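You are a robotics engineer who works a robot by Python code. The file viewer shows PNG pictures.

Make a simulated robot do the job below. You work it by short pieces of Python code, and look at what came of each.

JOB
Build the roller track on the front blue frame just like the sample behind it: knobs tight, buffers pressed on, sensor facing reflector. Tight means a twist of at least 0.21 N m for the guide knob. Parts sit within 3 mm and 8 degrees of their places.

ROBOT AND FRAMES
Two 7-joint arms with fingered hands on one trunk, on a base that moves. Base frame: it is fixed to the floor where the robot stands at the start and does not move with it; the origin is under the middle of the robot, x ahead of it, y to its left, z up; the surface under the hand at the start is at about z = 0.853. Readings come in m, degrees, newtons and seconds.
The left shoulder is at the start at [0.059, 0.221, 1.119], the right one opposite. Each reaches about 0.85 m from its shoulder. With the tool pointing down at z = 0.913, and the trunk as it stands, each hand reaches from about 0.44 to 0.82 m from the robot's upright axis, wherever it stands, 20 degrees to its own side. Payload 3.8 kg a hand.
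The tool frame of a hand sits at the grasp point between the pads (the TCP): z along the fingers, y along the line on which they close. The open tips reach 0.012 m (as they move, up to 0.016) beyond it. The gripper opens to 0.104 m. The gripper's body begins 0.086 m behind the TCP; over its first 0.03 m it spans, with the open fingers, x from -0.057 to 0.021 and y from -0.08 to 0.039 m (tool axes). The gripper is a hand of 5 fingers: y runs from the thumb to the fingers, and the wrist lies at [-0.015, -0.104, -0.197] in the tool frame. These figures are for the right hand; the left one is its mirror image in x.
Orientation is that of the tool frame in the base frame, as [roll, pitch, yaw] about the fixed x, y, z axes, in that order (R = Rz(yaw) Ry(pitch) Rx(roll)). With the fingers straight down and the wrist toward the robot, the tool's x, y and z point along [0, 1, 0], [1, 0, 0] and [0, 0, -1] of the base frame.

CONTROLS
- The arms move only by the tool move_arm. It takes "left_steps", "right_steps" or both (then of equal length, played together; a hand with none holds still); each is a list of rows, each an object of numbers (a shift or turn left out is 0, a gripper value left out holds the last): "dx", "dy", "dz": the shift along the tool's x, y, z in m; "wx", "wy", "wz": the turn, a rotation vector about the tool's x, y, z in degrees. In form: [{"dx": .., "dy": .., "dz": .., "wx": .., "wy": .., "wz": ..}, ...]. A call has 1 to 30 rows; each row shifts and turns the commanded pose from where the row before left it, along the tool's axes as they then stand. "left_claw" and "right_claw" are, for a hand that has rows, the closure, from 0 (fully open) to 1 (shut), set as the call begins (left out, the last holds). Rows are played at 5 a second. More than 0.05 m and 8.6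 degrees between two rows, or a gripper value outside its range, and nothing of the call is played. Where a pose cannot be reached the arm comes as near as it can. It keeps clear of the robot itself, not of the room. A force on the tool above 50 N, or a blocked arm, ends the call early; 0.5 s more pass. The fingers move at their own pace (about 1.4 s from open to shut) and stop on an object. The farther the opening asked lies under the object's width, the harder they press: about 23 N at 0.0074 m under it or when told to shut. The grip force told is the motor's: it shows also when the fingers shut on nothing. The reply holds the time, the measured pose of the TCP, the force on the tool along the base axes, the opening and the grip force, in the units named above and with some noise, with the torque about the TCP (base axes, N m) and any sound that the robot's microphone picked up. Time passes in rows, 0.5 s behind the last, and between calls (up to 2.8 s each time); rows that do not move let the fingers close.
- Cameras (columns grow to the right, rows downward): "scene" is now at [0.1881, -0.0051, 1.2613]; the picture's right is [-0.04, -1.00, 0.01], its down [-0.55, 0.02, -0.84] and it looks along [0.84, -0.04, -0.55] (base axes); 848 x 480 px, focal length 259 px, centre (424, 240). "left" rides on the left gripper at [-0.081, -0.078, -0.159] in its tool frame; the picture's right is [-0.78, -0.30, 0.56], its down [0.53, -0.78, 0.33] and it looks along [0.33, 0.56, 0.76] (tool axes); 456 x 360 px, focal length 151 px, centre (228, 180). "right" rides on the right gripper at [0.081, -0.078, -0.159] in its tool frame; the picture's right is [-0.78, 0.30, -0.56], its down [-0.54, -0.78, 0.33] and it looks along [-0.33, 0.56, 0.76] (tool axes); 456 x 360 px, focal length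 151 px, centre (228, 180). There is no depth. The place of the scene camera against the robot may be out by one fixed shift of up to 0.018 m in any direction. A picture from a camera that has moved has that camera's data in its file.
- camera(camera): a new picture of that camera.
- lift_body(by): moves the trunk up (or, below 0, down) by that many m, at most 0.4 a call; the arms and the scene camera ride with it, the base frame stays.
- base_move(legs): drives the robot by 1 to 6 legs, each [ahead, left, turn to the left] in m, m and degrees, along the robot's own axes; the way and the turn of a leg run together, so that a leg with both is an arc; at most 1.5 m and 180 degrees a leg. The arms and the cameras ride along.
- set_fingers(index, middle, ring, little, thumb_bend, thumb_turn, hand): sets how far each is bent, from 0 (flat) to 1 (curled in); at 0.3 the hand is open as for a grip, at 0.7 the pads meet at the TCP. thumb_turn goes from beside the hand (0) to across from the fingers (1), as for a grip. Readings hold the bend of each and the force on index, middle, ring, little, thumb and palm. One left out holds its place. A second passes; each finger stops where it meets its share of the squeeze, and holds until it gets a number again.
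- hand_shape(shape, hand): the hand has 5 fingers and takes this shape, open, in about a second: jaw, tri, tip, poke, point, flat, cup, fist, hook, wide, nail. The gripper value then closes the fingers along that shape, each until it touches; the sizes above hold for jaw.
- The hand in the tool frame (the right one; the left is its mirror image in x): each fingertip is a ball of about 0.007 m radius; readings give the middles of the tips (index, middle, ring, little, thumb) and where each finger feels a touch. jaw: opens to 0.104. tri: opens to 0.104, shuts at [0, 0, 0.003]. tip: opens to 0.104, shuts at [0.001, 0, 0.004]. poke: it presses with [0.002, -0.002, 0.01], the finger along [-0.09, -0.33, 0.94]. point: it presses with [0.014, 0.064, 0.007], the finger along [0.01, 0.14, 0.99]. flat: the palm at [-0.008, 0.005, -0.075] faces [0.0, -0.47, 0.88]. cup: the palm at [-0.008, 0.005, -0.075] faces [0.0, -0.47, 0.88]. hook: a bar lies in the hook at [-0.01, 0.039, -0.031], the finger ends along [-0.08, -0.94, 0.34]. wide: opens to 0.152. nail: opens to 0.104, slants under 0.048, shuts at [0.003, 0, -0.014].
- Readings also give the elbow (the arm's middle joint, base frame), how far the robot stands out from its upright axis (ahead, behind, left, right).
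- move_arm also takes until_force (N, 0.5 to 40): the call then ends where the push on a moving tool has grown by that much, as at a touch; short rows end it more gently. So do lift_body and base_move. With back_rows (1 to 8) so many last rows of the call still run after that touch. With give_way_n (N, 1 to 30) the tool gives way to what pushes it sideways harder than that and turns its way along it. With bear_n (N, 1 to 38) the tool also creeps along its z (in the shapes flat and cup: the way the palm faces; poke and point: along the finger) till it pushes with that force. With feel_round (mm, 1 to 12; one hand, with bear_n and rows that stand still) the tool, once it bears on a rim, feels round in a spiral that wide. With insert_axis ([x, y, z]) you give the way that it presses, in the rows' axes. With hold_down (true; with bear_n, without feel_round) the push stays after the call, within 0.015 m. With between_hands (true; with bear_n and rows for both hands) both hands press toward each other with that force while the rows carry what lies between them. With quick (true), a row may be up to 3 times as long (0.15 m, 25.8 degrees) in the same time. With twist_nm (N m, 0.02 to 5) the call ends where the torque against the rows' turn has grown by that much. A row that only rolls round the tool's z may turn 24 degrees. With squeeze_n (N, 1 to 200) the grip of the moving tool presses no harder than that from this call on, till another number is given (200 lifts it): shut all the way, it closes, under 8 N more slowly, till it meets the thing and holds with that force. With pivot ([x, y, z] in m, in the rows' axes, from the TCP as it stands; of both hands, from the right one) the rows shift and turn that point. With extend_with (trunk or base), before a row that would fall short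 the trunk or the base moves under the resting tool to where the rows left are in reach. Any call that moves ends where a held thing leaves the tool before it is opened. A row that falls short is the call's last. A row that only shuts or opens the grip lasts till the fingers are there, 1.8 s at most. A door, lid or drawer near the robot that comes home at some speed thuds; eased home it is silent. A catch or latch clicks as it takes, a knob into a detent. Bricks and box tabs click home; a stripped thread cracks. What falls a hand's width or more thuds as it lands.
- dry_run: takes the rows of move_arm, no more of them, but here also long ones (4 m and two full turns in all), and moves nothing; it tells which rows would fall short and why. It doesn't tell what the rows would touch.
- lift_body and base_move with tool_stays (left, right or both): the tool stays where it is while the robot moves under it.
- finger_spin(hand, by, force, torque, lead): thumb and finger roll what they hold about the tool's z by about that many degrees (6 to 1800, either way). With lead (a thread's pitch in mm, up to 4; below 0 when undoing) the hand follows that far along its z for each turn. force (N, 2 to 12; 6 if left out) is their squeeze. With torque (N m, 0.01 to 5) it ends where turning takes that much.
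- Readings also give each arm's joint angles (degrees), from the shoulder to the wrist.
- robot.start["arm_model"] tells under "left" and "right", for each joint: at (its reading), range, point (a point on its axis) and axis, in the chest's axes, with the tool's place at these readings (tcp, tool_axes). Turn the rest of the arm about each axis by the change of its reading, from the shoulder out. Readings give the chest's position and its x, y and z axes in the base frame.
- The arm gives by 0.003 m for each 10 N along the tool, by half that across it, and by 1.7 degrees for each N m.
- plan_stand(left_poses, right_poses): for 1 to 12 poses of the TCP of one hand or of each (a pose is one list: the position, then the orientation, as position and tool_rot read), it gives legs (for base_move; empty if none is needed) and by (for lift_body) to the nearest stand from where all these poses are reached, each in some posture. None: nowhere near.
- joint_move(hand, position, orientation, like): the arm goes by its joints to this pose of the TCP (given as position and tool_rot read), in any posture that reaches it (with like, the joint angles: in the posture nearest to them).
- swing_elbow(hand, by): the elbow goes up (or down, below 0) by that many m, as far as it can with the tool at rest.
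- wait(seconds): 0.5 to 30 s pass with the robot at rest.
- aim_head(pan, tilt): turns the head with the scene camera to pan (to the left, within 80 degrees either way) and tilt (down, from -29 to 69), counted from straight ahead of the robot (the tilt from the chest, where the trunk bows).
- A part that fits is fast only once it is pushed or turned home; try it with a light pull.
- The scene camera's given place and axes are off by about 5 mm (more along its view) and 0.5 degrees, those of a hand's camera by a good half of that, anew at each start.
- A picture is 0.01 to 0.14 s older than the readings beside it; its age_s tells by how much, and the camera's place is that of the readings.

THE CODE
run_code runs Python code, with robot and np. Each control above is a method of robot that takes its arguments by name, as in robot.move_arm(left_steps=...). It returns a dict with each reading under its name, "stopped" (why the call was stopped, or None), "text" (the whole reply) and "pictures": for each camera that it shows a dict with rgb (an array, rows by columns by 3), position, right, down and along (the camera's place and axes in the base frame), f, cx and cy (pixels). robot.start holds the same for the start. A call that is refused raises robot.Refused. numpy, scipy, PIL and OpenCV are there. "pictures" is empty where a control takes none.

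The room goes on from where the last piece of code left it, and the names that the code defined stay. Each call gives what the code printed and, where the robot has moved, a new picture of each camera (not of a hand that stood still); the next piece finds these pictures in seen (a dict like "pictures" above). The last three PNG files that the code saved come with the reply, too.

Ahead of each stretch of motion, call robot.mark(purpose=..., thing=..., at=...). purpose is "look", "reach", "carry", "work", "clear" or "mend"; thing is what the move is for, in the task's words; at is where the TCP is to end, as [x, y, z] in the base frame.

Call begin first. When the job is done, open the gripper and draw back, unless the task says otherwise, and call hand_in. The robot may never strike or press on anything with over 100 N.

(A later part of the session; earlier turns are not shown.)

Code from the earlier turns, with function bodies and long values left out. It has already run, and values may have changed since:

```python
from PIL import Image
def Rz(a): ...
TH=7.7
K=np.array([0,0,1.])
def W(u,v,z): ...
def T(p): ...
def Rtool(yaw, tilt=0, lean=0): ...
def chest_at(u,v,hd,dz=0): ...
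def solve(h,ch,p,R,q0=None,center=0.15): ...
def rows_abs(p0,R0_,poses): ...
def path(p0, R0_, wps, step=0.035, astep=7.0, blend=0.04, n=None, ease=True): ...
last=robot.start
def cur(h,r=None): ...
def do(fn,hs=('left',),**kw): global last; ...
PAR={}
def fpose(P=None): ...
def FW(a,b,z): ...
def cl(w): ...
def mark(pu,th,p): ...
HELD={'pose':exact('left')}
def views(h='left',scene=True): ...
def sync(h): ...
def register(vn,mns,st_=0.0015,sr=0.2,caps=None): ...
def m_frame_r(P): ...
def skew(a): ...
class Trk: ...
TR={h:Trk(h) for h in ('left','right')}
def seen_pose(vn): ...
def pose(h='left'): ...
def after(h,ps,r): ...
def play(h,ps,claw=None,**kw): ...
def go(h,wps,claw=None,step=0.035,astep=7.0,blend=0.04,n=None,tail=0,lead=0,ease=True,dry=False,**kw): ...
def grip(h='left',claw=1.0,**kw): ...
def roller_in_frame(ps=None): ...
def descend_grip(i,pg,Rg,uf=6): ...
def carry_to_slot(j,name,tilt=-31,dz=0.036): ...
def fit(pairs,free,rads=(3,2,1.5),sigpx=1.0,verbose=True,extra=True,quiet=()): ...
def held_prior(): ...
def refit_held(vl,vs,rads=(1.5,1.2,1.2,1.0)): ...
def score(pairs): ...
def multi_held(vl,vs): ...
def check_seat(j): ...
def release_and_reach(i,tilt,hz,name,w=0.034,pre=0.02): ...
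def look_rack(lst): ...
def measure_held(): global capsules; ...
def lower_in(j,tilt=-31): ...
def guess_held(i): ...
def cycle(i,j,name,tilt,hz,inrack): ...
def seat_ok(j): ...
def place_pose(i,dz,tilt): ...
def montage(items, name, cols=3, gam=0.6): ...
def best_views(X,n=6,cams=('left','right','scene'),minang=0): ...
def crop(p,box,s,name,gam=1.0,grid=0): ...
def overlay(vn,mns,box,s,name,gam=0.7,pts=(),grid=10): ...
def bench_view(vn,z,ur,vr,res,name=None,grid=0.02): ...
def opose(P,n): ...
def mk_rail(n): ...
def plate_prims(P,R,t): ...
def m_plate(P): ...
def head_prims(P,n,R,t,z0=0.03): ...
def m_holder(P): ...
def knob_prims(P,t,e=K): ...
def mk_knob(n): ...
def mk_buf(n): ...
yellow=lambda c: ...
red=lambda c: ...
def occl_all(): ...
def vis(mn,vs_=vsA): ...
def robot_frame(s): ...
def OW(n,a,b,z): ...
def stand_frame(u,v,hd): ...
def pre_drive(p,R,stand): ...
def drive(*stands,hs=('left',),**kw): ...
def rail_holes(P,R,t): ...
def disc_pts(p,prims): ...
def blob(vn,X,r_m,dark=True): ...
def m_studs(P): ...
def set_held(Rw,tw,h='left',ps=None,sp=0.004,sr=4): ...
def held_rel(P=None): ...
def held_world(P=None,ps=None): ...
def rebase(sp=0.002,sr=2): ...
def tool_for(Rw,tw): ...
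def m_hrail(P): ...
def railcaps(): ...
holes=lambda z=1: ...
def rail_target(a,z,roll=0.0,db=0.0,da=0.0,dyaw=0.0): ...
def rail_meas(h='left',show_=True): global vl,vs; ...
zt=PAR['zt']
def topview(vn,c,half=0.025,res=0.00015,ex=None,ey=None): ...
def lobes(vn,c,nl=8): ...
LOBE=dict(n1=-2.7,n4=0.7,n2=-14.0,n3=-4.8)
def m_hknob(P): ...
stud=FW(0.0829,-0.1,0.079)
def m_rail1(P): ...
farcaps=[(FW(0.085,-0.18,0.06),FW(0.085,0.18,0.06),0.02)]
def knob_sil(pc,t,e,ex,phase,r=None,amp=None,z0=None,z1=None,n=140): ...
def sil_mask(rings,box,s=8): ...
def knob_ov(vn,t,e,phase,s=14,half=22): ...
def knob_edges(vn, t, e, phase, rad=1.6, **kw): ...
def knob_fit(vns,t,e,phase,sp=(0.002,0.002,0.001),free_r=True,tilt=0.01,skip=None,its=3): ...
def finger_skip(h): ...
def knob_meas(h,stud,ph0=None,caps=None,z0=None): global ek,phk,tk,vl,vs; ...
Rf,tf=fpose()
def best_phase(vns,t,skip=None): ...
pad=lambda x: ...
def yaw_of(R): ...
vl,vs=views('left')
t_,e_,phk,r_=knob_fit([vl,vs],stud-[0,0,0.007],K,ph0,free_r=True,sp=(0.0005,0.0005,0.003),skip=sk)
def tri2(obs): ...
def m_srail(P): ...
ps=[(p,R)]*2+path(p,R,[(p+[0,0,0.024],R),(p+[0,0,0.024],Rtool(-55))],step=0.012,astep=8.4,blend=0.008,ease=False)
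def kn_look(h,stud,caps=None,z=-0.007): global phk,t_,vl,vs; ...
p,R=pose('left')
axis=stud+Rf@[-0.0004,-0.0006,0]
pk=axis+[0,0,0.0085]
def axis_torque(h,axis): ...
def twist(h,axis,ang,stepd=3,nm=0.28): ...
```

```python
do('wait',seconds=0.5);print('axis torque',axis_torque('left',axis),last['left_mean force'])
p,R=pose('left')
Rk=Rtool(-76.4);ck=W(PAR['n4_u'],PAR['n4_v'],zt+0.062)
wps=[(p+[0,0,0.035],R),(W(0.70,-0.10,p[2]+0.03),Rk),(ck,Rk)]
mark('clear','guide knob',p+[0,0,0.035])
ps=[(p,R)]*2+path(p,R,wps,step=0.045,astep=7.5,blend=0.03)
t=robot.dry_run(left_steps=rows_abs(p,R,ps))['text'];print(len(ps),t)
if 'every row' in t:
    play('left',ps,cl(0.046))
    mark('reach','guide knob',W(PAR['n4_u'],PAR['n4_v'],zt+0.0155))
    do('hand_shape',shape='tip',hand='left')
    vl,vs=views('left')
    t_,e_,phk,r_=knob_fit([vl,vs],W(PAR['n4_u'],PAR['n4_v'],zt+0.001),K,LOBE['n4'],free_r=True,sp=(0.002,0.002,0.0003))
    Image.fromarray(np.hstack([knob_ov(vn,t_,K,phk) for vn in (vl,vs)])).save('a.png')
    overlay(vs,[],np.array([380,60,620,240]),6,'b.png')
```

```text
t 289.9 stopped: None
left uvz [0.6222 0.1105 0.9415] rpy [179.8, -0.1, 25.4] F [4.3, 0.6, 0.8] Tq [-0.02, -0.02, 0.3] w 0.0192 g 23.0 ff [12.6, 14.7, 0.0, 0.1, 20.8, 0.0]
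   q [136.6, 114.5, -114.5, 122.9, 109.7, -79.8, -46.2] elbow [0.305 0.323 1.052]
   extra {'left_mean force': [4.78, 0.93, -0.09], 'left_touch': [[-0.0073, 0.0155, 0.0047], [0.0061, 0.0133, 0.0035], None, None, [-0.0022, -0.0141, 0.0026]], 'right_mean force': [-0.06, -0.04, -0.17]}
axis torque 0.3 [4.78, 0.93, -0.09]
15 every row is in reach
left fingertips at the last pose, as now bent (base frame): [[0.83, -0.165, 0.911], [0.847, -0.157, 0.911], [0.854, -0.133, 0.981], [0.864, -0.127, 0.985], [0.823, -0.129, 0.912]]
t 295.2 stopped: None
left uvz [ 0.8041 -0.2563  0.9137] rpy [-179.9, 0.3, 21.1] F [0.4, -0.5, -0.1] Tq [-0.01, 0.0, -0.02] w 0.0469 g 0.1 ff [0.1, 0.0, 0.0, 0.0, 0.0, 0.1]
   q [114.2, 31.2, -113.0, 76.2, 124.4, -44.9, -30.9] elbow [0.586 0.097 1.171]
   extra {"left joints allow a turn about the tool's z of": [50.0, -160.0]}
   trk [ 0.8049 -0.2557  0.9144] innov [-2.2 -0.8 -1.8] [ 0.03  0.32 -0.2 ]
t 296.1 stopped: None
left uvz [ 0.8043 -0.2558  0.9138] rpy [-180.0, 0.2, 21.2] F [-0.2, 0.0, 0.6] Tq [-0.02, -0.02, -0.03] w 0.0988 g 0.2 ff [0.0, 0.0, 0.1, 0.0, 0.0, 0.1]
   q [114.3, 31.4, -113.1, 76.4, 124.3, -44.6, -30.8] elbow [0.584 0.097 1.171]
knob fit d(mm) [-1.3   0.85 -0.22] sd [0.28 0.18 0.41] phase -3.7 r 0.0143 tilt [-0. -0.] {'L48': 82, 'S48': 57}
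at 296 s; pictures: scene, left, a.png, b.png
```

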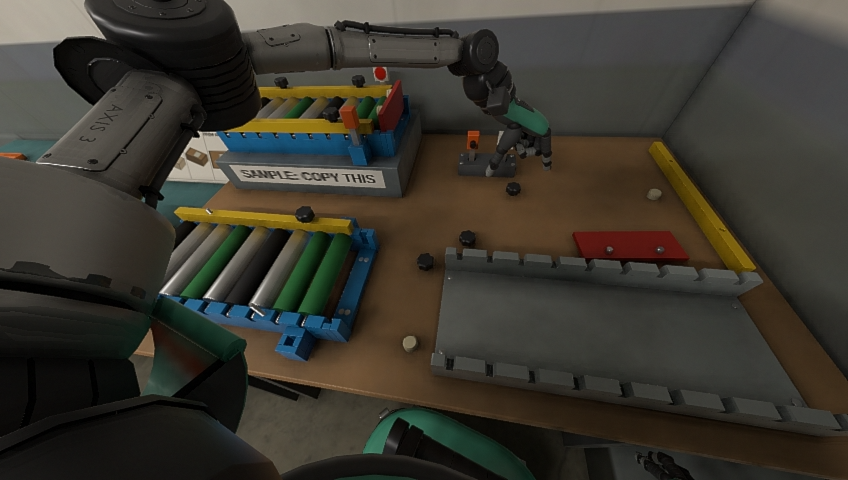

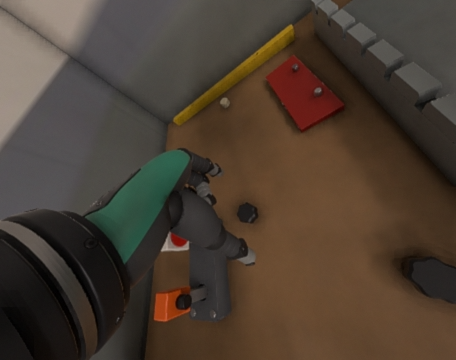

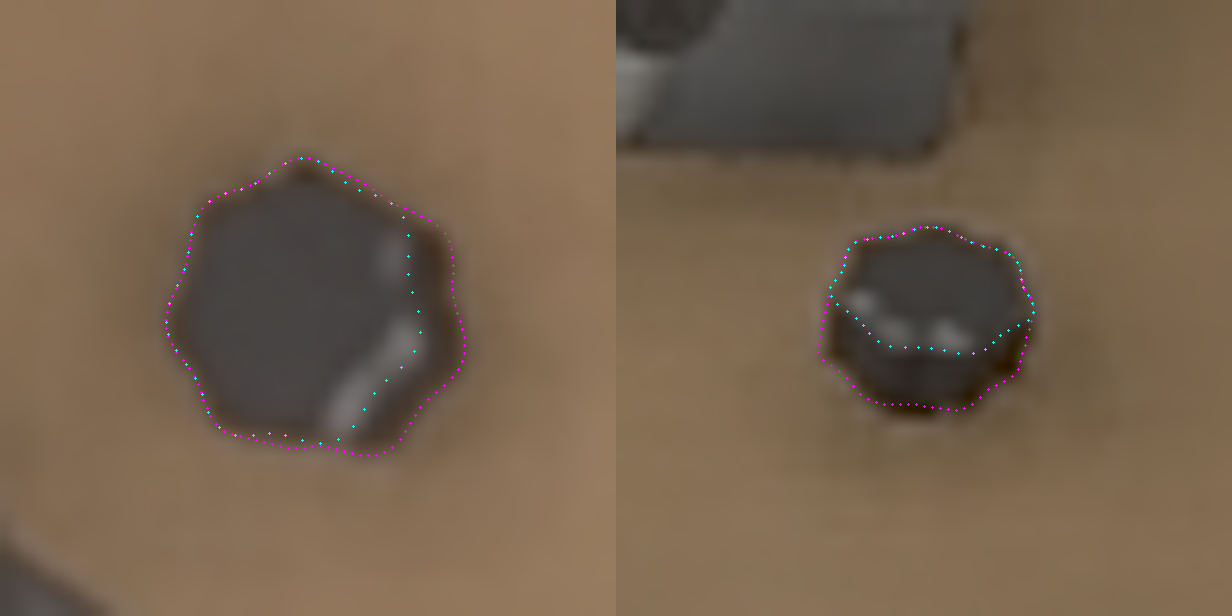

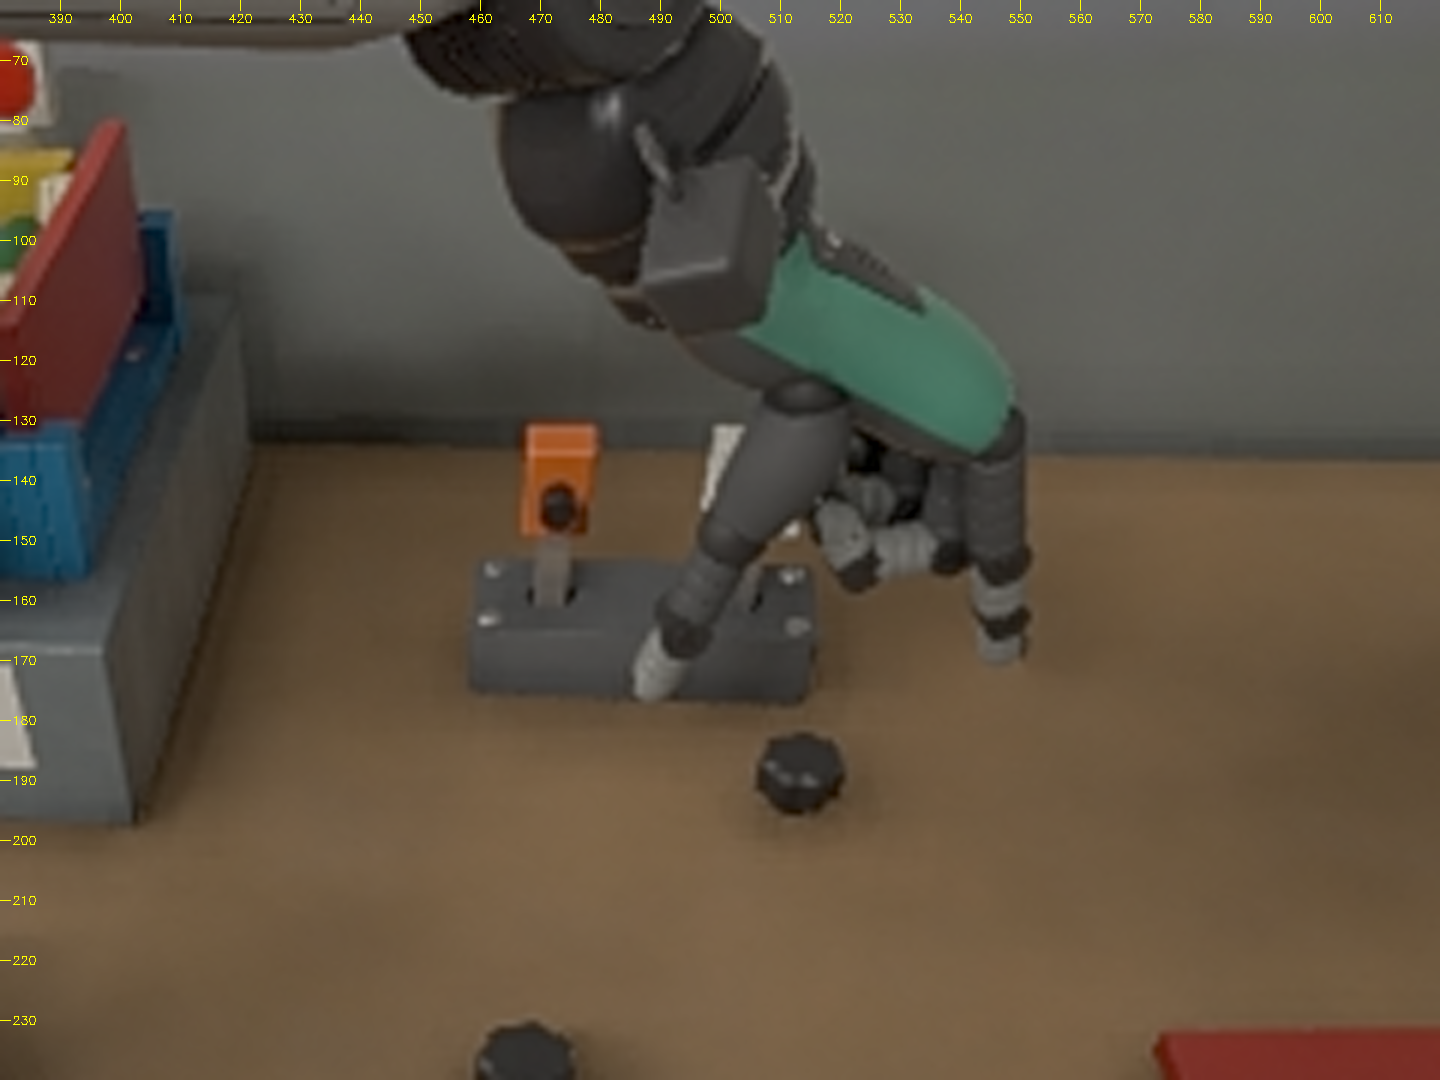

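```python
TR['left'].meas()
PAR['n4_u'],PAR['n4_v']=T(t_)[:2]+[0.0003,-0.0002]
Rk=Rtool(-79);pg=W(PAR['n4_u'],PAR['n4_v'],zt+0.0155)-Rk@[-0.0003,0,0]
go('left',[(pg,Rk)],claw=cl(0.046),n=5,tail=1)
mark('work','guide knob',pg)
grip('left',1.0,squeeze_n=12);print(last['left_touch'])
if 0.02<last['left_grip_width']<0.03:
    p,R=pose('left')
    set_held(np.eye(3),p+R@[0.0,0.0,p[2]-zt-0.001],'left',sp=0.001,sr=2)
    stud=FW(0.0829,0.1,0.079);Rs=Rtool(-35)
    ph=stud+[0,0,0.006]-Rs@held_rel()[1]
    wps=[(p+[0,0,0.06],R),(W(0.68,-0.08,zt+0.125),Rtool(-60)),(W(0.635,0.24,zt+0.13),Rs),(ph+[0,0,0.018],Rs),(ph,Rs)]
    t=go('left',wps,step=0.045,blend=0.03,tail=1,dry=True)
    if 'every row' in t:
        mark('carry','guide knob',ph-[0,0,0.009])
        go('left',wps,step=0.045,blend=0.03,tail=1)
        vl,vs=views('left');HELD['pose']=pose('left');Rw,tw=held_world()
        register(vl,['frameR'],caps=farcaps);register(vs,['frameR'],caps=farcaps)
        sk=finger_skip('left');ph0=best_phase([vl,vs],tw,sk)
        tk,ek,phk,rk=knob_fit([vl,vs],tw,K,ph0,skip=sk);print((Rf.T@(tk-stud)*1000).round(1),(Rf.T@(tw-stud)*1000).round(1))
        Image.fromarray(np.hstack([knob_ov(vn,tk,ek,phk) for vn in (vl,vs)])).save('a.png')
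```

```text
t 297.8 stopped: None
left uvz [ 0.804  -0.2544  0.8705] rpy [180.0, -0.1, 18.7] F [-0.8, -0.7, 0.1] Tq [0.02, -0.03, 0.01] w 0.0457 g 0.0 ff [0.0, 0.0, 0.0, 0.0, 0.0, 0.0]
   q [108.7, 30.7, -113.0, 74.2, 124.5, -42.2, -36.7] elbow [0.593 0.092 1.149]
   extra {"left joints allow a turn about the tool's z of": [50.0, -30.0]}
   trk [ 0.8052 -0.2545  0.8691] innov [-0.6  0.   1. ] [ 0.02 -0.1   0.  ]
t 299.7 stopped: None
left uvz [ 0.8041 -0.2544  0.8703] rpy [180.0, -0.1, 18.7] F [0.8, 0.7, -0.8] Tq [-0.01, 0.02, 0.01] w 0.0267 g 11.7 ff [10.6, 0.0, 0.1, 0.0, 10.5, 0.0]
   q [108.7, 30.7, -113.0, 74.2, 124.5, -42.2, -36.7] elbow [0.593 0.092 1.149]
   extra {'left_mean force': [0.01, -0.06, 0.1], 'left_touch': [[-0.0001, 0.0155, 0.0034], None, None, None, [-0.0012, -0.014, 0.0032]], 'right_mean force': [0.11, -0.02, -0.04], "left joints allow a turn about the tool's z of": [50.0, -30.0]}
   trk [ 0.8051 -0.2545  0.8693] innov [-0.4  0.   0.5] [ 0.02 -0.08 -0.01]
   tips [[-0.0004, 0.0195, 0.0041], [0.0086, -0.0039, -0.0531], [0.0252, -0.0071, -0.0607], [0.0363, -0.0087, -0.0672], [0.0007, -0.019, 0.0023]]
[[-0.0001, 0.0155, 0.0034], None, None, None, [-0.0012, -0.014, 0.0032]]
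19 every row is in reach
left fingertips at the last pose, as now bent (base frame): [[0.588, 0.381, 0.951], [0.571, 0.401, 1.008], [0.576, 0.416, 1.016], [0.58, 0.426, 1.022], [0.554, 0.4, 0.951]]
t 303.8 stopped: None
left uvz [0.6172 0.3133 0.9552] rpy [180.0, -0.1, 62.8] F [0.1, 0.9, 0.0] Tq [-0.02, 0.02, 0.03] w 0.0263 g 11.6 ff [10.5, 0.1, 0.1, 0.1, 10.6, 0.1]
   q [143.8, 128.1, -102.6, 105.3, 94.8, -90.7, -39.2] elbow [0.256 0.302 1.006]
   extra {'left_touch': [[0.0003, 0.0162, 0.0028], None, None, None, [-0.0011, -0.0147, 0.0028]], "left joints allow a turn about the tool's z of": [70.0, -230.0]}
   trk [0.6177 0.3125 0.9543] innov [-1.1  2.6  1.6] [ 0.08 -0.06  0.1 ]
L49/frameR n372 0.37;
vL49_tx 0.0018(0.0006), vL49_rx 0.0211(0.1560), vL49_ty -0.0009(0.0006), vL49_ry -0.0197(0.1587), vL49_tz 0.0012(0.0004), vL49_rz -0.0235(0.0507)
S49/frameR n615 0.27;
vS49_tx -0.0000(0.0009), vS49_rx -0.0235(0.1197), vS49_ty 0.0006(0.0008), vS49_ry 0.0016(0.1151), vS49_tz -0.0006(0.0008), vS49_rz -0.0182(0.0791)
knob fit d(mm) [0.59 1.16 2.15] sd [0.27 0.19 0.36] phase -9.3 r 0.014 tilt [ 0. -0.] {'L49': 68, 'S49': 45}
[-0.1  2.6  9.2] [-0.7  1.4  7. ]
at 304 s; pictures: scene, left, a.png
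```

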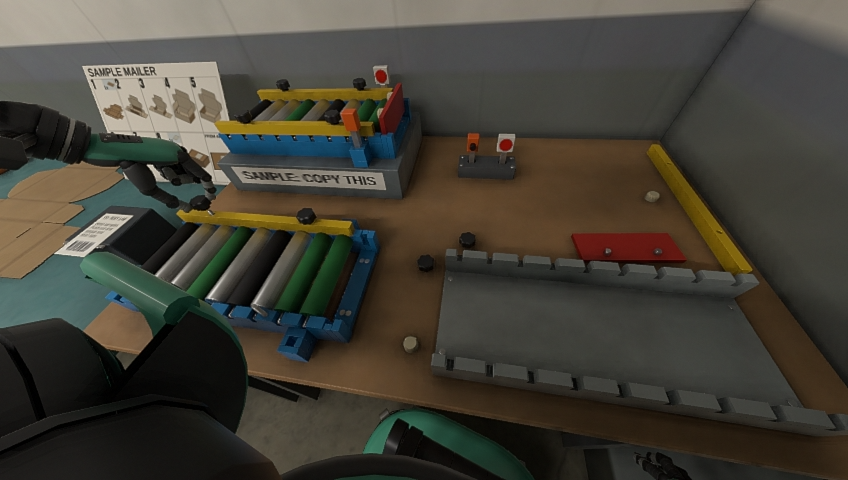

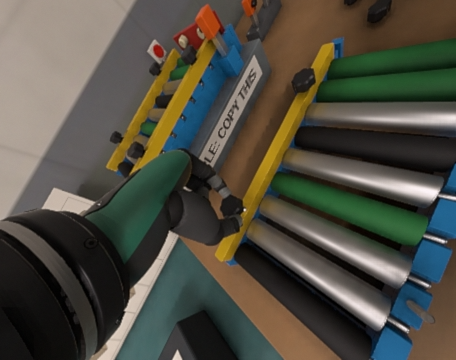

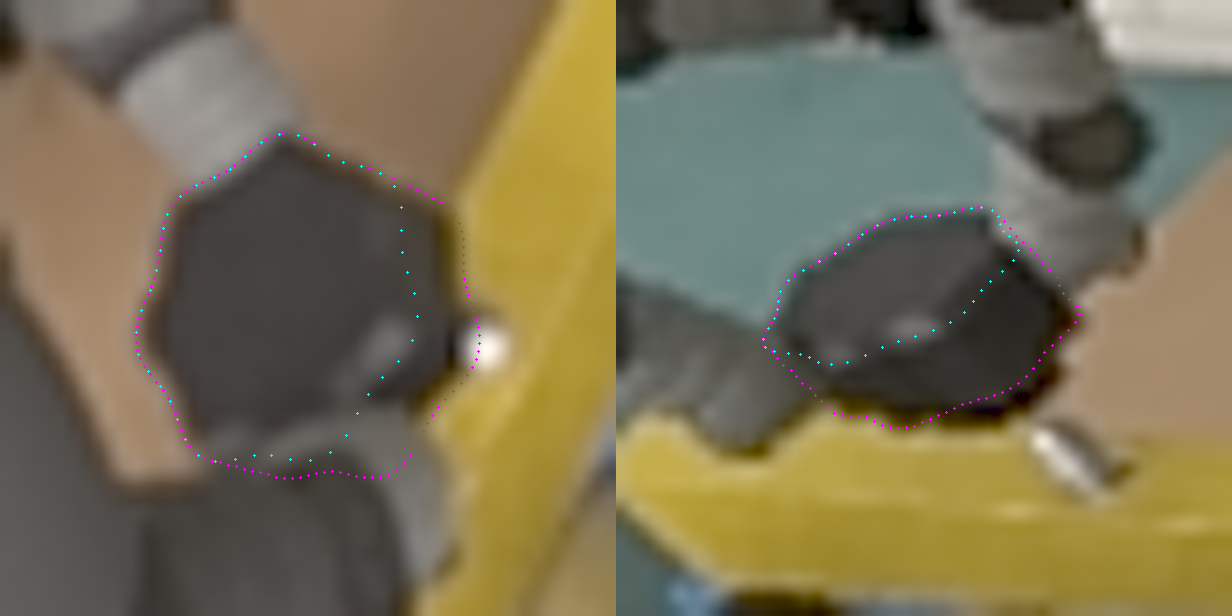

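```python
set_held(np.eye(3),tk,'left',sp=0.001,sr=2)
p,R=pose('left')
tgt=stud+Rf@[-0.0003,0.0,0]
pa=p+(tgt+[0,0,0.004]-tk);pb=pa-[0,0,0.012]
ps=[(pa,R)]+path(pa,R,[(pb,R)],n=8,ease=False)
r=play('left',ps,until_force=3)
vl,vs=views('left');HELD['pose']=pose('left');Rw,tw=held_world()
register(vl,['frameR'],caps=farcaps);register(vs,['frameR'],caps=farcaps)
sk=finger_skip('left')
tk,ek,phk,rk=knob_fit([vl,vs],tw,K,phk,skip=sk);print((Rf.T@(tk-stud)*1000).round(1),(Rf.T@(tw-stud)*1000).round(1))
Image.fromarray(np.hstack([knob_ov(vn,tk,ek,phk) for vn in (vl,vs)])).save('a.png')
```

```text
t 305.8 stopped: stopped in row 7 (left hand): the force on the tool changed by as much as was asked; the commanded pose now lies on the row's line, as far along as the tool got
left uvz [0.6175 0.3087 0.9454] rpy [180.0, -0.2, 62.8] F [-0.4, 0.1, 0.8] Tq [0.03, -0.02, 0.03] w 0.0256 g 12.0 ff [10.6, 0.0, 0.0, 0.0, 11.0, 0.0]
   q [143.1, 129.3, -103.8, 106.4, 94.3, -89.0, -39.5] elbow [0.252 0.3   1.003]
   extra {'left_touch': [[-0.0007, 0.0153, 0.0033], None, None, None, [-0.0006, -0.0147, 0.0029]], "left joints allow a turn about the tool's z of": [80.0, -230.0], 'stopped in row 7 (left hand)': "the force on the tool changed by as much as was asked; the commanded pose now lies on the row's line, as far along as the tool got"}
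   trk [0.6176 0.3094 0.9453] innov [ 0.2 -1.3 -0.1] [ 0.14 -0.11  0.07]
L50/frameR n405 0.34;
vL50_tx 0.0011(0.0006), vL50_rx 0.0949(0.1410), vL50_ty 0.0003(0.0005), vL50_ry 0.0357(0.1507), vL50_tz -0.0004(0.0004), vL50_rz -0.0041(0.0482)
S50/frameR n611 0.25;
vS50_tx -0.0001(0.0009), vS50_rx -0.0257(0.1192), vS50_ty 0.0006(0.0008), vS50_ry -0.0084(0.1141), vS50_tz -0.0005(0.0008), vS50_rz -0.0136(0.0784)
knob fit d(mm) [-0.48 -0.41 -1.56] sd [0.27 0.18 0.36] phase -9.5 r 0.0142 tilt [ 0. -0.] {'L50': 68, 'S50': 43}
[-0.7 -1.  -1.4] [-0.2 -0.6  0.2]
at 306 s; pictures: scene, left, a.png
```

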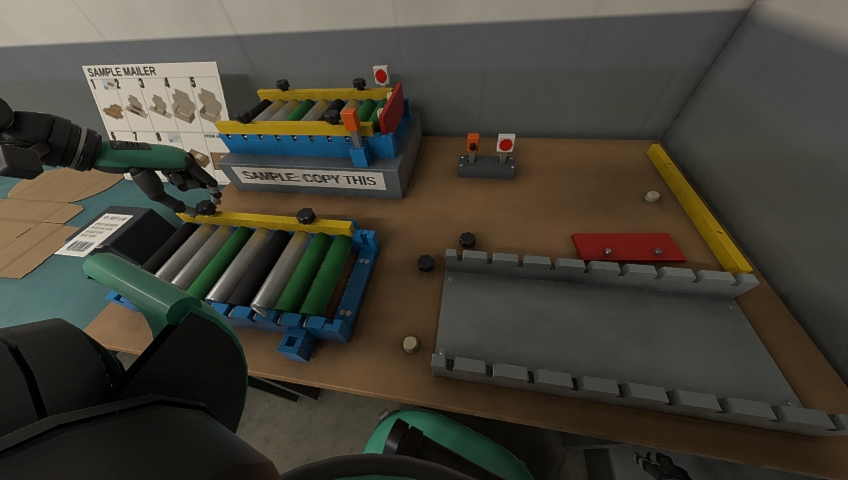

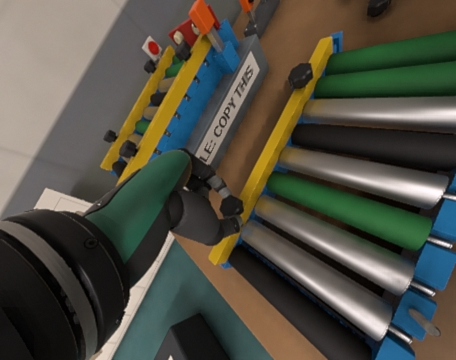

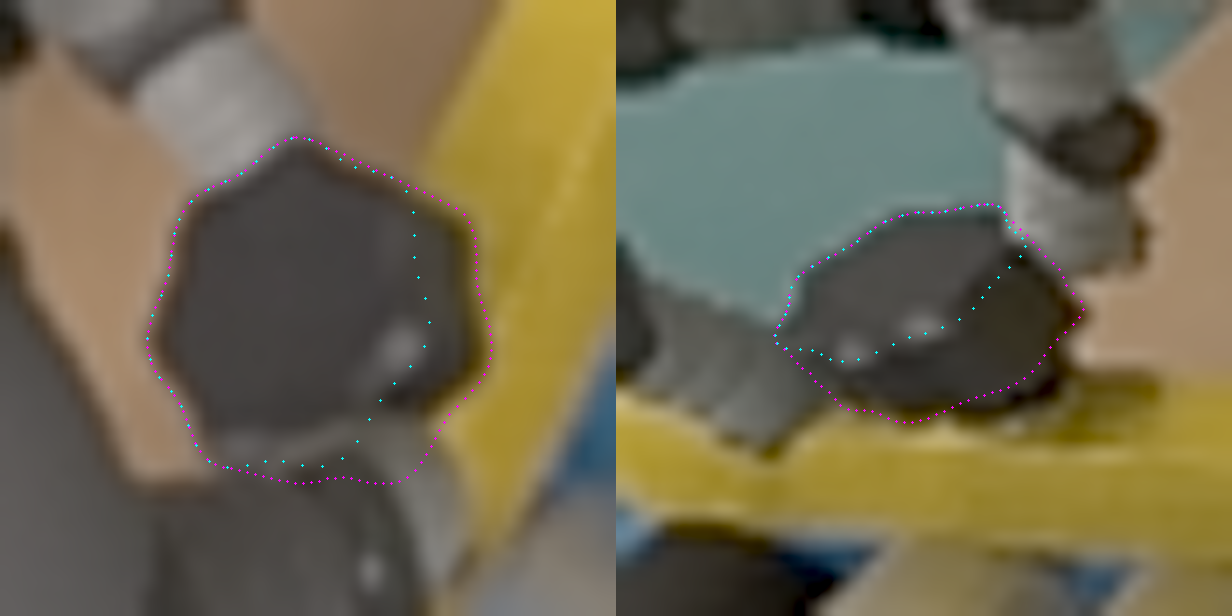

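```python
p,R=pose('left');mark('work','guide knob',p-[0,0,0.0045])
def spin(h,by,**kw):
    r=do('finger_spin',hs=(h,),hand=h,by=by,**kw);print([l for l in r['text'].split('\n') if not l.startswith(('left_','right_','trunk','robot','stands','chest','head'))]);print(r[h+'_fingertips'])
    TR[h].reset();print(T(pose(h)[0]).round(4),round(yaw_of(pose(h)[1]),1));return r
spin('left',980,lead=1.3,force=6)
kn_look('left',stud,z=-0.0055)
```

```text
t 359.2 stopped: None
left uvz [0.6183 0.3079 0.9411] rpy [180.0, -0.2, 62.8] F [1.0, 0.3, -0.1] Tq [-0.02, 0.0, 0.01] w 0.0345 g 0.0 ff [0.0, 0.0, 0.0, 0.1, 0.1, 0.0]
   q [143.0, 129.6, -104.2, 106.6, 94.2, -88.5, -39.7] elbow [0.25  0.3   1.004]
   extra {'fingers rolled': 978.0, 'strokes': 27}
['clock: 359.2', 'fingers rolled: 978.0', 'strokes: 27']
[[-0.0001, 0.0237, 0.0039], [0.009, -0.0034, -0.0519], [0.0253, -0.0055, -0.0589], [0.0367, -0.007, -0.0657], [0.0003, -0.0241, 0.003]]
[0.6181 0.3085 0.9409] -34.9
L51/frameR n393 0.34;
vL51_tx 0.0012(0.0006), vL51_rx -0.0048(0.1445), vL51_ty -0.0005(0.0005), vL51_ry -0.0047(0.1507), vL51_tz 0.0004(0.0004), vL51_rz -0.0450(0.0473)
S51/frameR n621 0.26;
vS51_tx -0.0002(0.0008), vS51_rx -0.0441(0.1210), vS51_ty 0.0007(0.0008), vS51_ry -0.0069(0.1136), vS51_tz -0.0005(0.0008), vS51_rz -0.0378(0.0776)
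knob fit d(mm) [-0.17 -0.99 -0.4 ] sd [0.21 0.16 0.3 ] phase 28.9 r 0.0142 tilt [ 0. -0.] {'L51': 79, 'S51': 51}
knob [-0.2 -1.  -5.9] phase 28.9
at 359 s; pictures: scene, left, a.png
```

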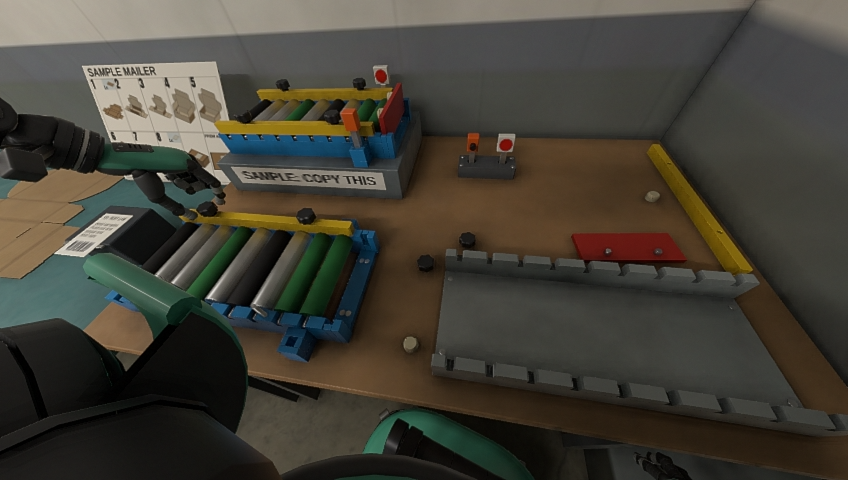

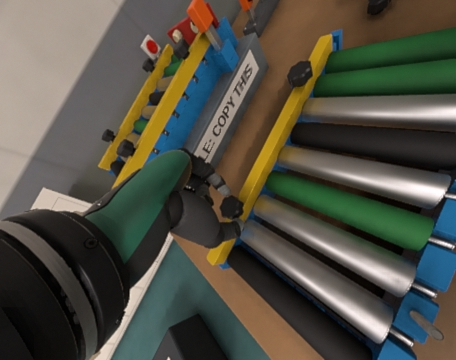

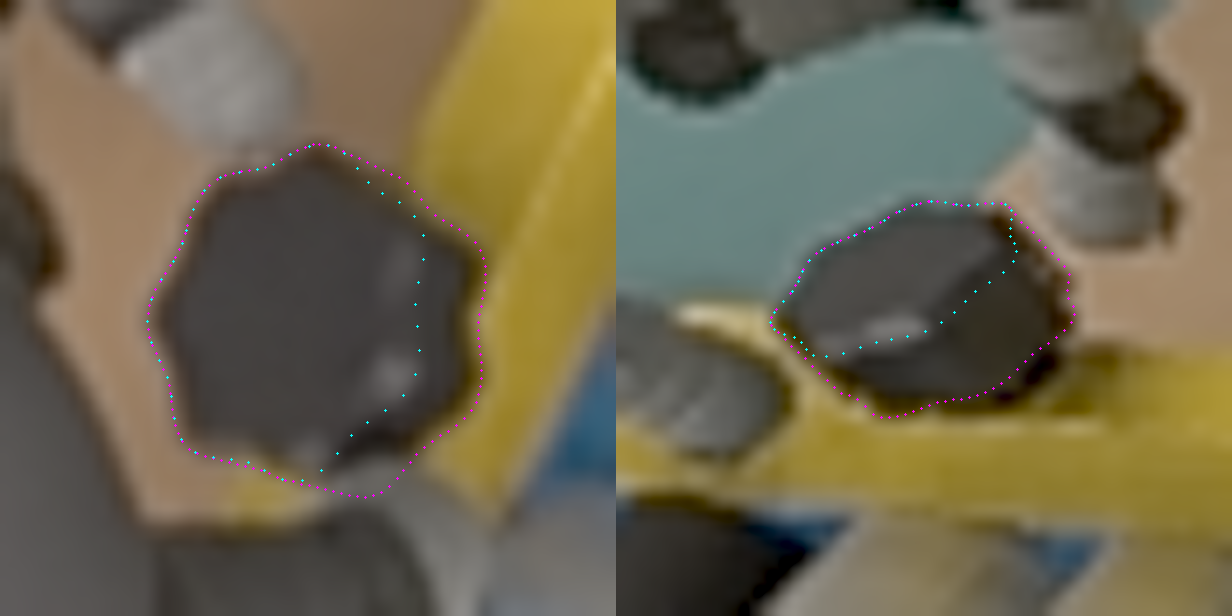

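```python
spin('left',300,lead=1.0,force=6)
kn_look('left',stud,z=-0.0065)
```

```text
t 384.0 stopped: it turns too hard, or the strokes slip, at about 0.12 N m
left uvz [0.6173 0.309  0.9424] rpy [180.0, -0.1, 62.8] F [-0.4, 0.3, -0.4] Tq [0.0, -0.01, 0.06] w 0.0359 g 0.1 ff [0.1, 0.0, 0.0, 0.1, 0.0, 0.0]
   q [142.9, 129.4, -104.0, 106.5, 94.3, -88.7, -39.6] elbow [0.253 0.3   1.002]
   extra {'left_mean force': [-0.45, 0.07, 0.18], 'right_mean force': [0.07, -0.16, 0.02], 'fingers rolled': 293.0, 'strokes': 11}
['clock: 384.0', 'fingers rolled: 293.0', 'strokes: 11', 'stopped: it turns too hard, or the strokes slip, at about 0.12 N m']
[[-0.0011, 0.0252, 0.0041], [0.0084, -0.0025, -0.0477], [0.0252, -0.0062, -0.0552], [0.0359, -0.0083, -0.0614], [0.0016, -0.0256, 0.0035]]
[0.6173 0.3091 0.9424] -34.9
L52/frameR n423 0.34;
vL52_tx 0.0016(0.0006), vL52_rx 0.0017(0.1437), vL52_ty -0.0003(0.0005), vL52_ry -0.0045(0.1508), vL52_tz 0.0004(0.0004), vL52_rz -0.0286(0.0468)
S52/frameR n615 0.27;
vS52_tx -0.0002(0.0009), vS52_rx -0.0431(0.1204), vS52_ty 0.0008(0.0008), vS52_ry -0.0102(0.1140), vS52_tz -0.0006(0.0008), vS52_rz -0.0301(0.0775)
knob fit d(mm) [-0.28 -1.11  0.61] sd [0.2  0.15 0.28] phase 34.8 r 0.0142 tilt [ 0. -0.] {'L52': 84, 'S52': 58}
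knob [-0.3 -1.1 -5.9] phase 34.8
at 384 s; pictures: scene, a.png
```

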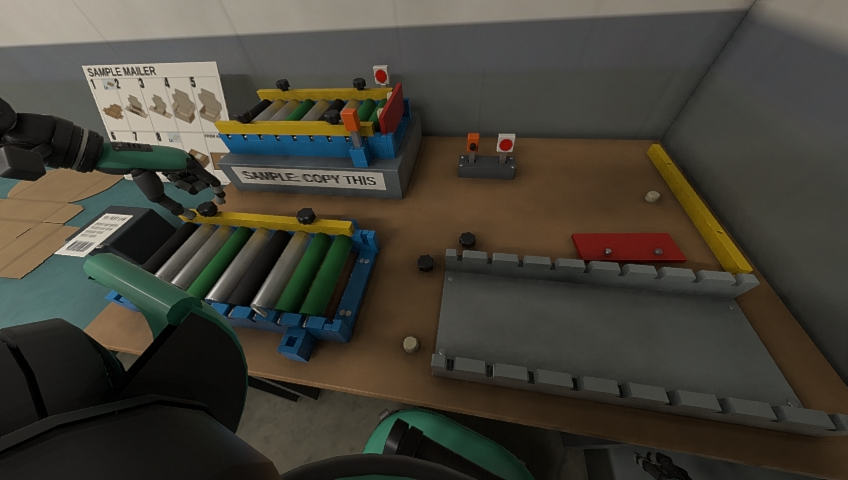

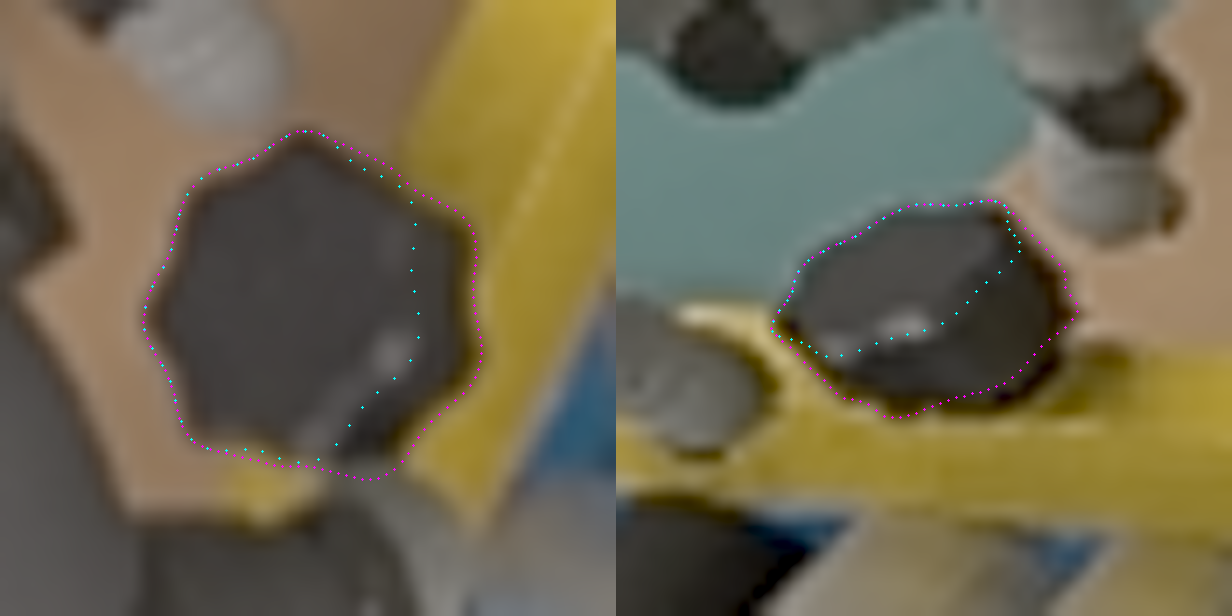

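```python
def tighten(h,stud,t_,yaw0,ang=48):
    global axis
    p,R=pose(h);off=seen_pose(vl)[0]-p
    axis=np.r_[t_[:2]-0.5*off[:2],stud[2]];pk=axis+[0,0,0.0088];R0=Rtool(yaw0)
    mark('reach','guide knob',pk)
    play(h,path(p,R,[(pk+[0,0,0.021],R0)],n=max(2,int(np.ceil(abs(yaw0-yaw_of(R))/8)))))
    do('hand_shape',hs=(h,),shape='tri',hand=h)
    go(h,[(pk,R0)],claw=cl(0.042),n=4)
    mark('work','guide knob',pk)
    grip(h,1.0,squeeze_n=200);print(last[h+'_touch'],last[h+'_mean force'])
    return twist(h,axis,ang,nm=0.27)
r=tighten('left',stud,t_,-25)
```

```text
t 384.8 stopped: None
left uvz [0.6178 0.3094 0.9625] rpy [-179.9, 0.0, 72.6] F [0.1, 0.2, 0.0] Tq [-0.02, -0.03, 0.02] w 0.0357 g 0.1 ff [0.0, 0.1, 0.1, 0.0, 0.1, 0.1]
   q [141.4, 130.1, -100.4, 110.5, 90.9, -87.2, -28.2] elbow [0.247 0.3   1.008]
   extra {"left joints allow a turn about the tool's z of": [80.0, -220.0]}
   trk [0.6176 0.31   0.9621] innov [ 0.4 -0.5 -0.1] [ 0.04  0.09 -0.1 ]
t 385.7 stopped: None
left uvz [0.6179 0.3095 0.9621] rpy [-179.9, 0.0, 72.4] F [-0.4, 0.5, 0.3] Tq [-0.01, 0.01, -0.01] w 0.096 g 0.1 ff [0.1, 0.0, 0.1, 0.1, 0.1, 0.0]
   q [141.4, 130.1, -100.5, 110.5, 90.9, -87.3, -28.4] elbow [0.247 0.3   1.008]
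t 387.0 stopped: None
left uvz [0.6187 0.3095 0.9412] rpy [-179.8, 0.0, 72.4] F [0.3, 0.0, -1.2] Tq [-0.02, 0.0, -0.02] w 0.0438 g 7.1 ff [0.0, 0.0, 0.1, 0.0, 0.1, 0.1]
   q [141.7, 131.9, -103.1, 110.7, 89.6, -85.2, -29.9] elbow [0.241 0.295 1.   ]
   extra {"left joints allow a turn about the tool's z of": [90.0, -220.0]}
   trk [0.6176 0.3101 0.9412] innov [ 0.9 -0.5  0.1] [ 0.08  0.18 -0.3 ]
t 388.7 stopped: None
left uvz [0.6188 0.3092 0.9412] rpy [-179.8, 0.0, 72.4] F [0.1, 0.2, 0.4] Tq [-0.02, 0.05, 0.01] w 0.0208 g 23.4 ff [10.5, 8.4, 0.0, 0.0, 18.6, 0.0]
   q [141.7, 131.9, -103.1, 110.7, 89.6, -85.2, -29.9] elbow [0.241 0.295 1.   ]
   extra {'left_mean force': [0.4, -0.25, 0.16], 'left_touch': [[-0.0072, 0.0143, 0.0037], [0.0069, 0.0138, 0.0033], None, None, [0.0005, -0.0144, 0.003]], 'right_mean force': [0.06, 0.12, 0.11], "left joints allow a turn about the tool's z of": [90.0, -220.0]}
   trk [0.6178 0.3099 0.9412] innov [ 0.7 -0.6  0. ] [ 0.07  0.14 -0.22]
   tips [[-0.0094, 0.017, 0.0043], [0.0102, 0.0176, 0.0035], [0.0238, -0.0065, -0.0614], [0.0364, -0.0075, -0.0673], [-0.0005, -0.0192, 0.0026]]
[[-0.0072, 0.0143, 0.0037], [0.0069, 0.0138, 0.0033], None, None, [0.0005, -0.0144, 0.003]] [0.4, -0.25, 0.16]
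t 393.9 stopped: stopped in row 12 (left hand): the torque grew by the amount asked; the commanded pose is now the measured one
left uvz [0.6191 0.3099 0.9415] rpy [179.6, -0.2, 39.5] F [2.2, 0.1, -0.5] Tq [-0.05, 0.0, 0.27] w 0.0201 g 22.7 ff [12.2, 12.1, 0.0, 0.1, 20.2, 0.1]
   q [143.1, 122.1, -107.1, 95.8, 104.5, -96.7, -62.1] elbow [0.284 0.312 1.024]
   extra {'left_touch': [[-0.0073, 0.0128, 0.0048], [0.0076, 0.013, 0.0027], None, None, [-0.0014, -0.0148, 0.0025]], "left joints allow a turn about the tool's z of": [60.0, -220.0], 'stopped in row 12 (left hand)': 'the torque grew by the amount asked; the commanded pose is now the measured one'}
   trk [0.6181 0.3099 0.9412] innov [ 1.4  0.4 -0. ] [-0.29 -0.42 -0.09]
   tips [[-0.0094, 0.017, 0.0043], [0.0084, 0.0175, 0.0031], [0.0244, -0.0044, -0.0654], [0.0374, -0.0042, -0.0701], [-0.0005, -0.0192, 0.0026]] turned 32.9 axis torque 0.27
at 394 s; pictures: scene, left
```

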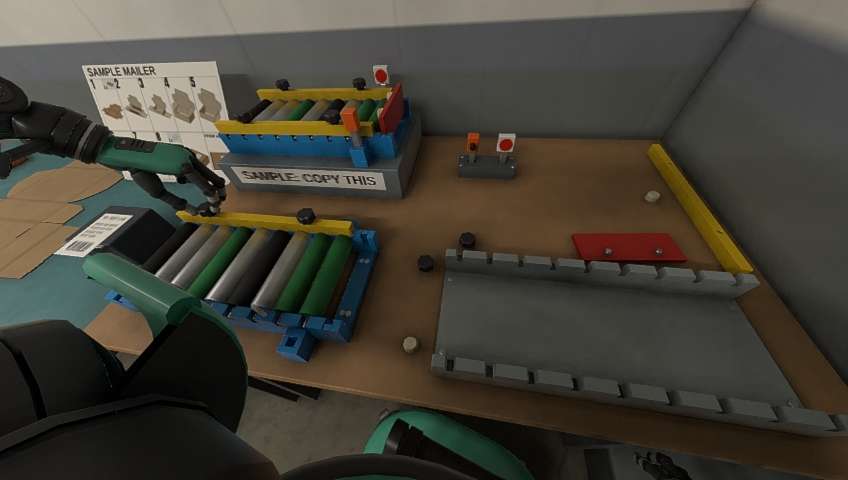

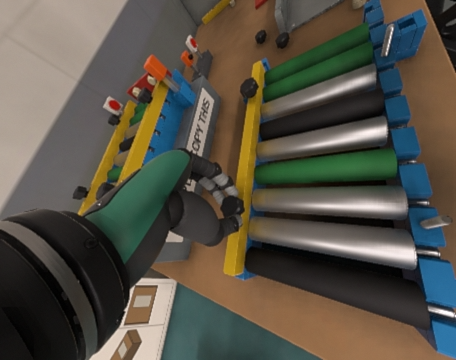

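```python
p,R=pose('left')
pr=W(0.595,0.31,1.06);Rr_=Rtool(-25)
mark('clear','guide knob',pr)
ps=[(p,R)]*2+path(p,R,[(p+[0,0,0.035],R),(pr,Rr_)],step=0.04,astep=8,blend=0.02)
t=robot.dry_run(left_steps=rows_abs(p,R,ps))['text'];print(len(ps),t)
if 'every row' in t:
    play('left',ps,cl(0.046))
    kn_look('left',stud,z=-0.0065)
# plan of the right arm
P_=(-0.02,0.05,0);B_=(0.21,-0.03,0);C_=(0.0,0.15,10)
def rf(st,x,y,z):
    return W(st[0],st[1],0)+Rz(TH+st[2])@[x,y,z]
q=np.array(last['right_joint angles'])
wps=[(rf(P_,0.29,-0.42,0.84),Rtool(0)),(rf(P_,0.335,-0.44,1.0),Rtool(-10)),(rf(P_,0.58,-0.49,0.975),Rtool(-88))]
ps=path(rf(P_,0.224,-0.288,0.60),Rtool(0),wps,step=0.048,astep=8,blend=0.06);print(len(ps))
for pp,RR in ps:
    q,err,mar,pts=solve('right',chest_at(*P_,0),pp,RR,q,center=0.05);print(T(pp).round(3),q.round(0),np.round(err,4),round(mar),T(pts[3]).round(3))
for pp in (W(0.8136,-0.5884,0.92),W(0.8136,-0.5884,0.871)):
    q,err,mar,pts=solve('right',chest_at(*B_,0),pp,Rtool(-89.5),q,center=0.05);print('B',T(pp).round(3),q.round(0),np.round(err,4),round(mar),T(pts[3]).round(3))
```

```text
10 every row is in reach
left fingertips at the last pose, as now bent (base frame): [[0.561, 0.373, 1.056], [0.566, 0.391, 1.057], [0.55, 0.412, 1.125], [0.553, 0.424, 1.13], [0.529, 0.393, 1.057]]
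t 397.3 stopped: None
left uvz [0.5948 0.311  1.0603] rpy [179.4, 0.0, 72.5] F [0.3, -0.1, 0.1] Tq [-0.02, -0.02, 0.01] w 0.0456 g 0.0 ff [0.0, 0.1, 0.0, 0.0, 0.0, 0.0]
   q [141.4, 122.9, -85.7, 108.0, 96.8, -100.2, -22.6] elbow [0.269 0.312 1.034]
   extra {"left joints allow a turn about the tool's z of": [60.0, -220.0]}
   trk [0.5946 0.3105 1.0603] innov [-0.5  1.2  1.1] [-0.25 -0.54 -0.2 ]
L53/frameR n570 0.24;
vL53_tx 0.0011(0.0008), vL53_rx 0.1746(0.1028), vL53_ty -0.0004(0.0006), vL53_ry 0.0002(0.1345), vL53_tz -0.0013(0.0004), vL53_rz -0.2995(0.0498)
S53/frameR n645 0.26;
vS53_tx -0.0003(0.0008), vS53_rx -0.0285(0.1180), vS53_ty 0.0006(0.0008), vS53_ry -0.0497(0.1106), vS53_tz -0.0006(0.0008), vS53_rz -0.0253(0.0739)
knob fit d(mm) [ 0.23 -0.65  0.49] sd [0.23 0.26 0.35] phase 16.8 r 0.0143 tilt [ 0. -0.] {'L53': 62, 'S53': 60}
knob [ 0.2 -0.7 -6. ] phase 16.8
22
[ 0.209 -0.247  0.617] [-50.  12.  13. 128.  22. -33.  -6.] 0.0 16 [-0.193 -0.236  0.953]
[ 0.218 -0.265  0.65 ] [-50.  10.  19. 133.  29. -39. -11.] 0.0 11 [-0.195 -0.231  0.953]
[ 0.228 -0.286  0.688] [-47.   6.  27. 138.  36. -49. -17.] 0.0 6 [-0.189 -0.216  0.941]
[ 0.239 -0.308  0.726] [-42.   4.  35. 141.  41. -59. -21.] 0.0 3 [-0.175 -0.209  0.923]
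[ 0.249 -0.329  0.765] [-37.   6.  42. 143.  46. -69. -20.] 0.0 1 [-0.156 -0.222  0.907]
[ 0.26  -0.349  0.803] [-33.  11.  48. 143.  51. -76. -17.] 0.0 1 [-0.137 -0.251  0.899]
[ 0.271 -0.365  0.843] [-30.  19.  54. 143.  57. -82. -12.] 0.0 1 [-0.12  -0.29   0.904]
[ 0.283 -0.375  0.884] [-30.  28.  59. 142.  61. -85.  -3.] 0.0 2 [-0.105 -0.331  0.921]
[ 0.295 -0.381  0.927] [-30.  38.  64. 142.  66. -88.   7.] 0.0 2 [-0.087 -0.371  0.946]
[ 0.306 -0.385  0.96 ] [-30.  45.  68. 140.  69. -90.  14.] 0.0 4 [-0.07  -0.398  0.97 ]
[ 0.321 -0.39   0.98 ] [-29.  52.  68. 138.  69. -91.  21.] 0.0 6 [-0.053 -0.417  0.99 ]
[ 0.342 -0.395  0.992] [-28.  58.  66. 135.  66. -93.  31.] 0.0 9 [-0.032 -0.434  1.01 ]
[ 0.368 -0.401  0.994] [-26.  65.  61. 132.  62. -93.  42.] 0.0 12 [-0.008 -0.447  1.032]
[ 0.393 -0.406  0.992] [-24.  72.  55. 128.  58. -93.  52.] 0.0 16 [ 0.015 -0.456  1.053]
[ 0.416 -0.411  0.99 ] [-21.  79.  48. 123.  57. -93.  62.] 0.0 21 [ 0.038 -0.462  1.079]
[ 0.44  -0.416  0.987] [-16.  87.  38. 118.  58. -92.  72.] 0.0 23 [ 0.062 -0.464  1.113]
[ 0.464 -0.42   0.985] [-11. 100.  26. 112.  64. -87.  84.] 0.0 28 [ 0.087 -0.457  1.17 ]
[ 0.487 -0.425  0.982] [-14. 114.  21. 104.  73. -80.  94.] 0.0 33 [ 0.118 -0.433  1.227]
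[ 0.511 -0.43   0.98 ] [-22. 122.  24.  96.  78. -79.  99.] 0.0 25 [ 0.152 -0.411  1.247]
[ 0.534 -0.435  0.978] [-31. 128.  28.  87.  83. -80. 103.] 0.0 19 [ 0.185 -0.392  1.248]
[ 0.552 -0.438  0.976] [-37. 132.  32.  78.  85. -82. 105.] 0.0 15 [ 0.209 -0.377  1.243]
[ 0.56  -0.44   0.975] [-40. 134.  34.  74.  87. -83. 105.] 0.0 13 [ 0.221 -0.369  1.238]
B [ 0.814 -0.588  0.92 ] [-54. 137.  33.  55.  90. -74.  97.] 0.0 10 [ 0.481 -0.44   1.196]
B [ 0.814 -0.588  0.871] [-59. 138.  32.  54.  91. -69. 100.] 0.0 7 [ 0.491 -0.435  1.177]
at 397 s; pictures: scene, left, a.png
```

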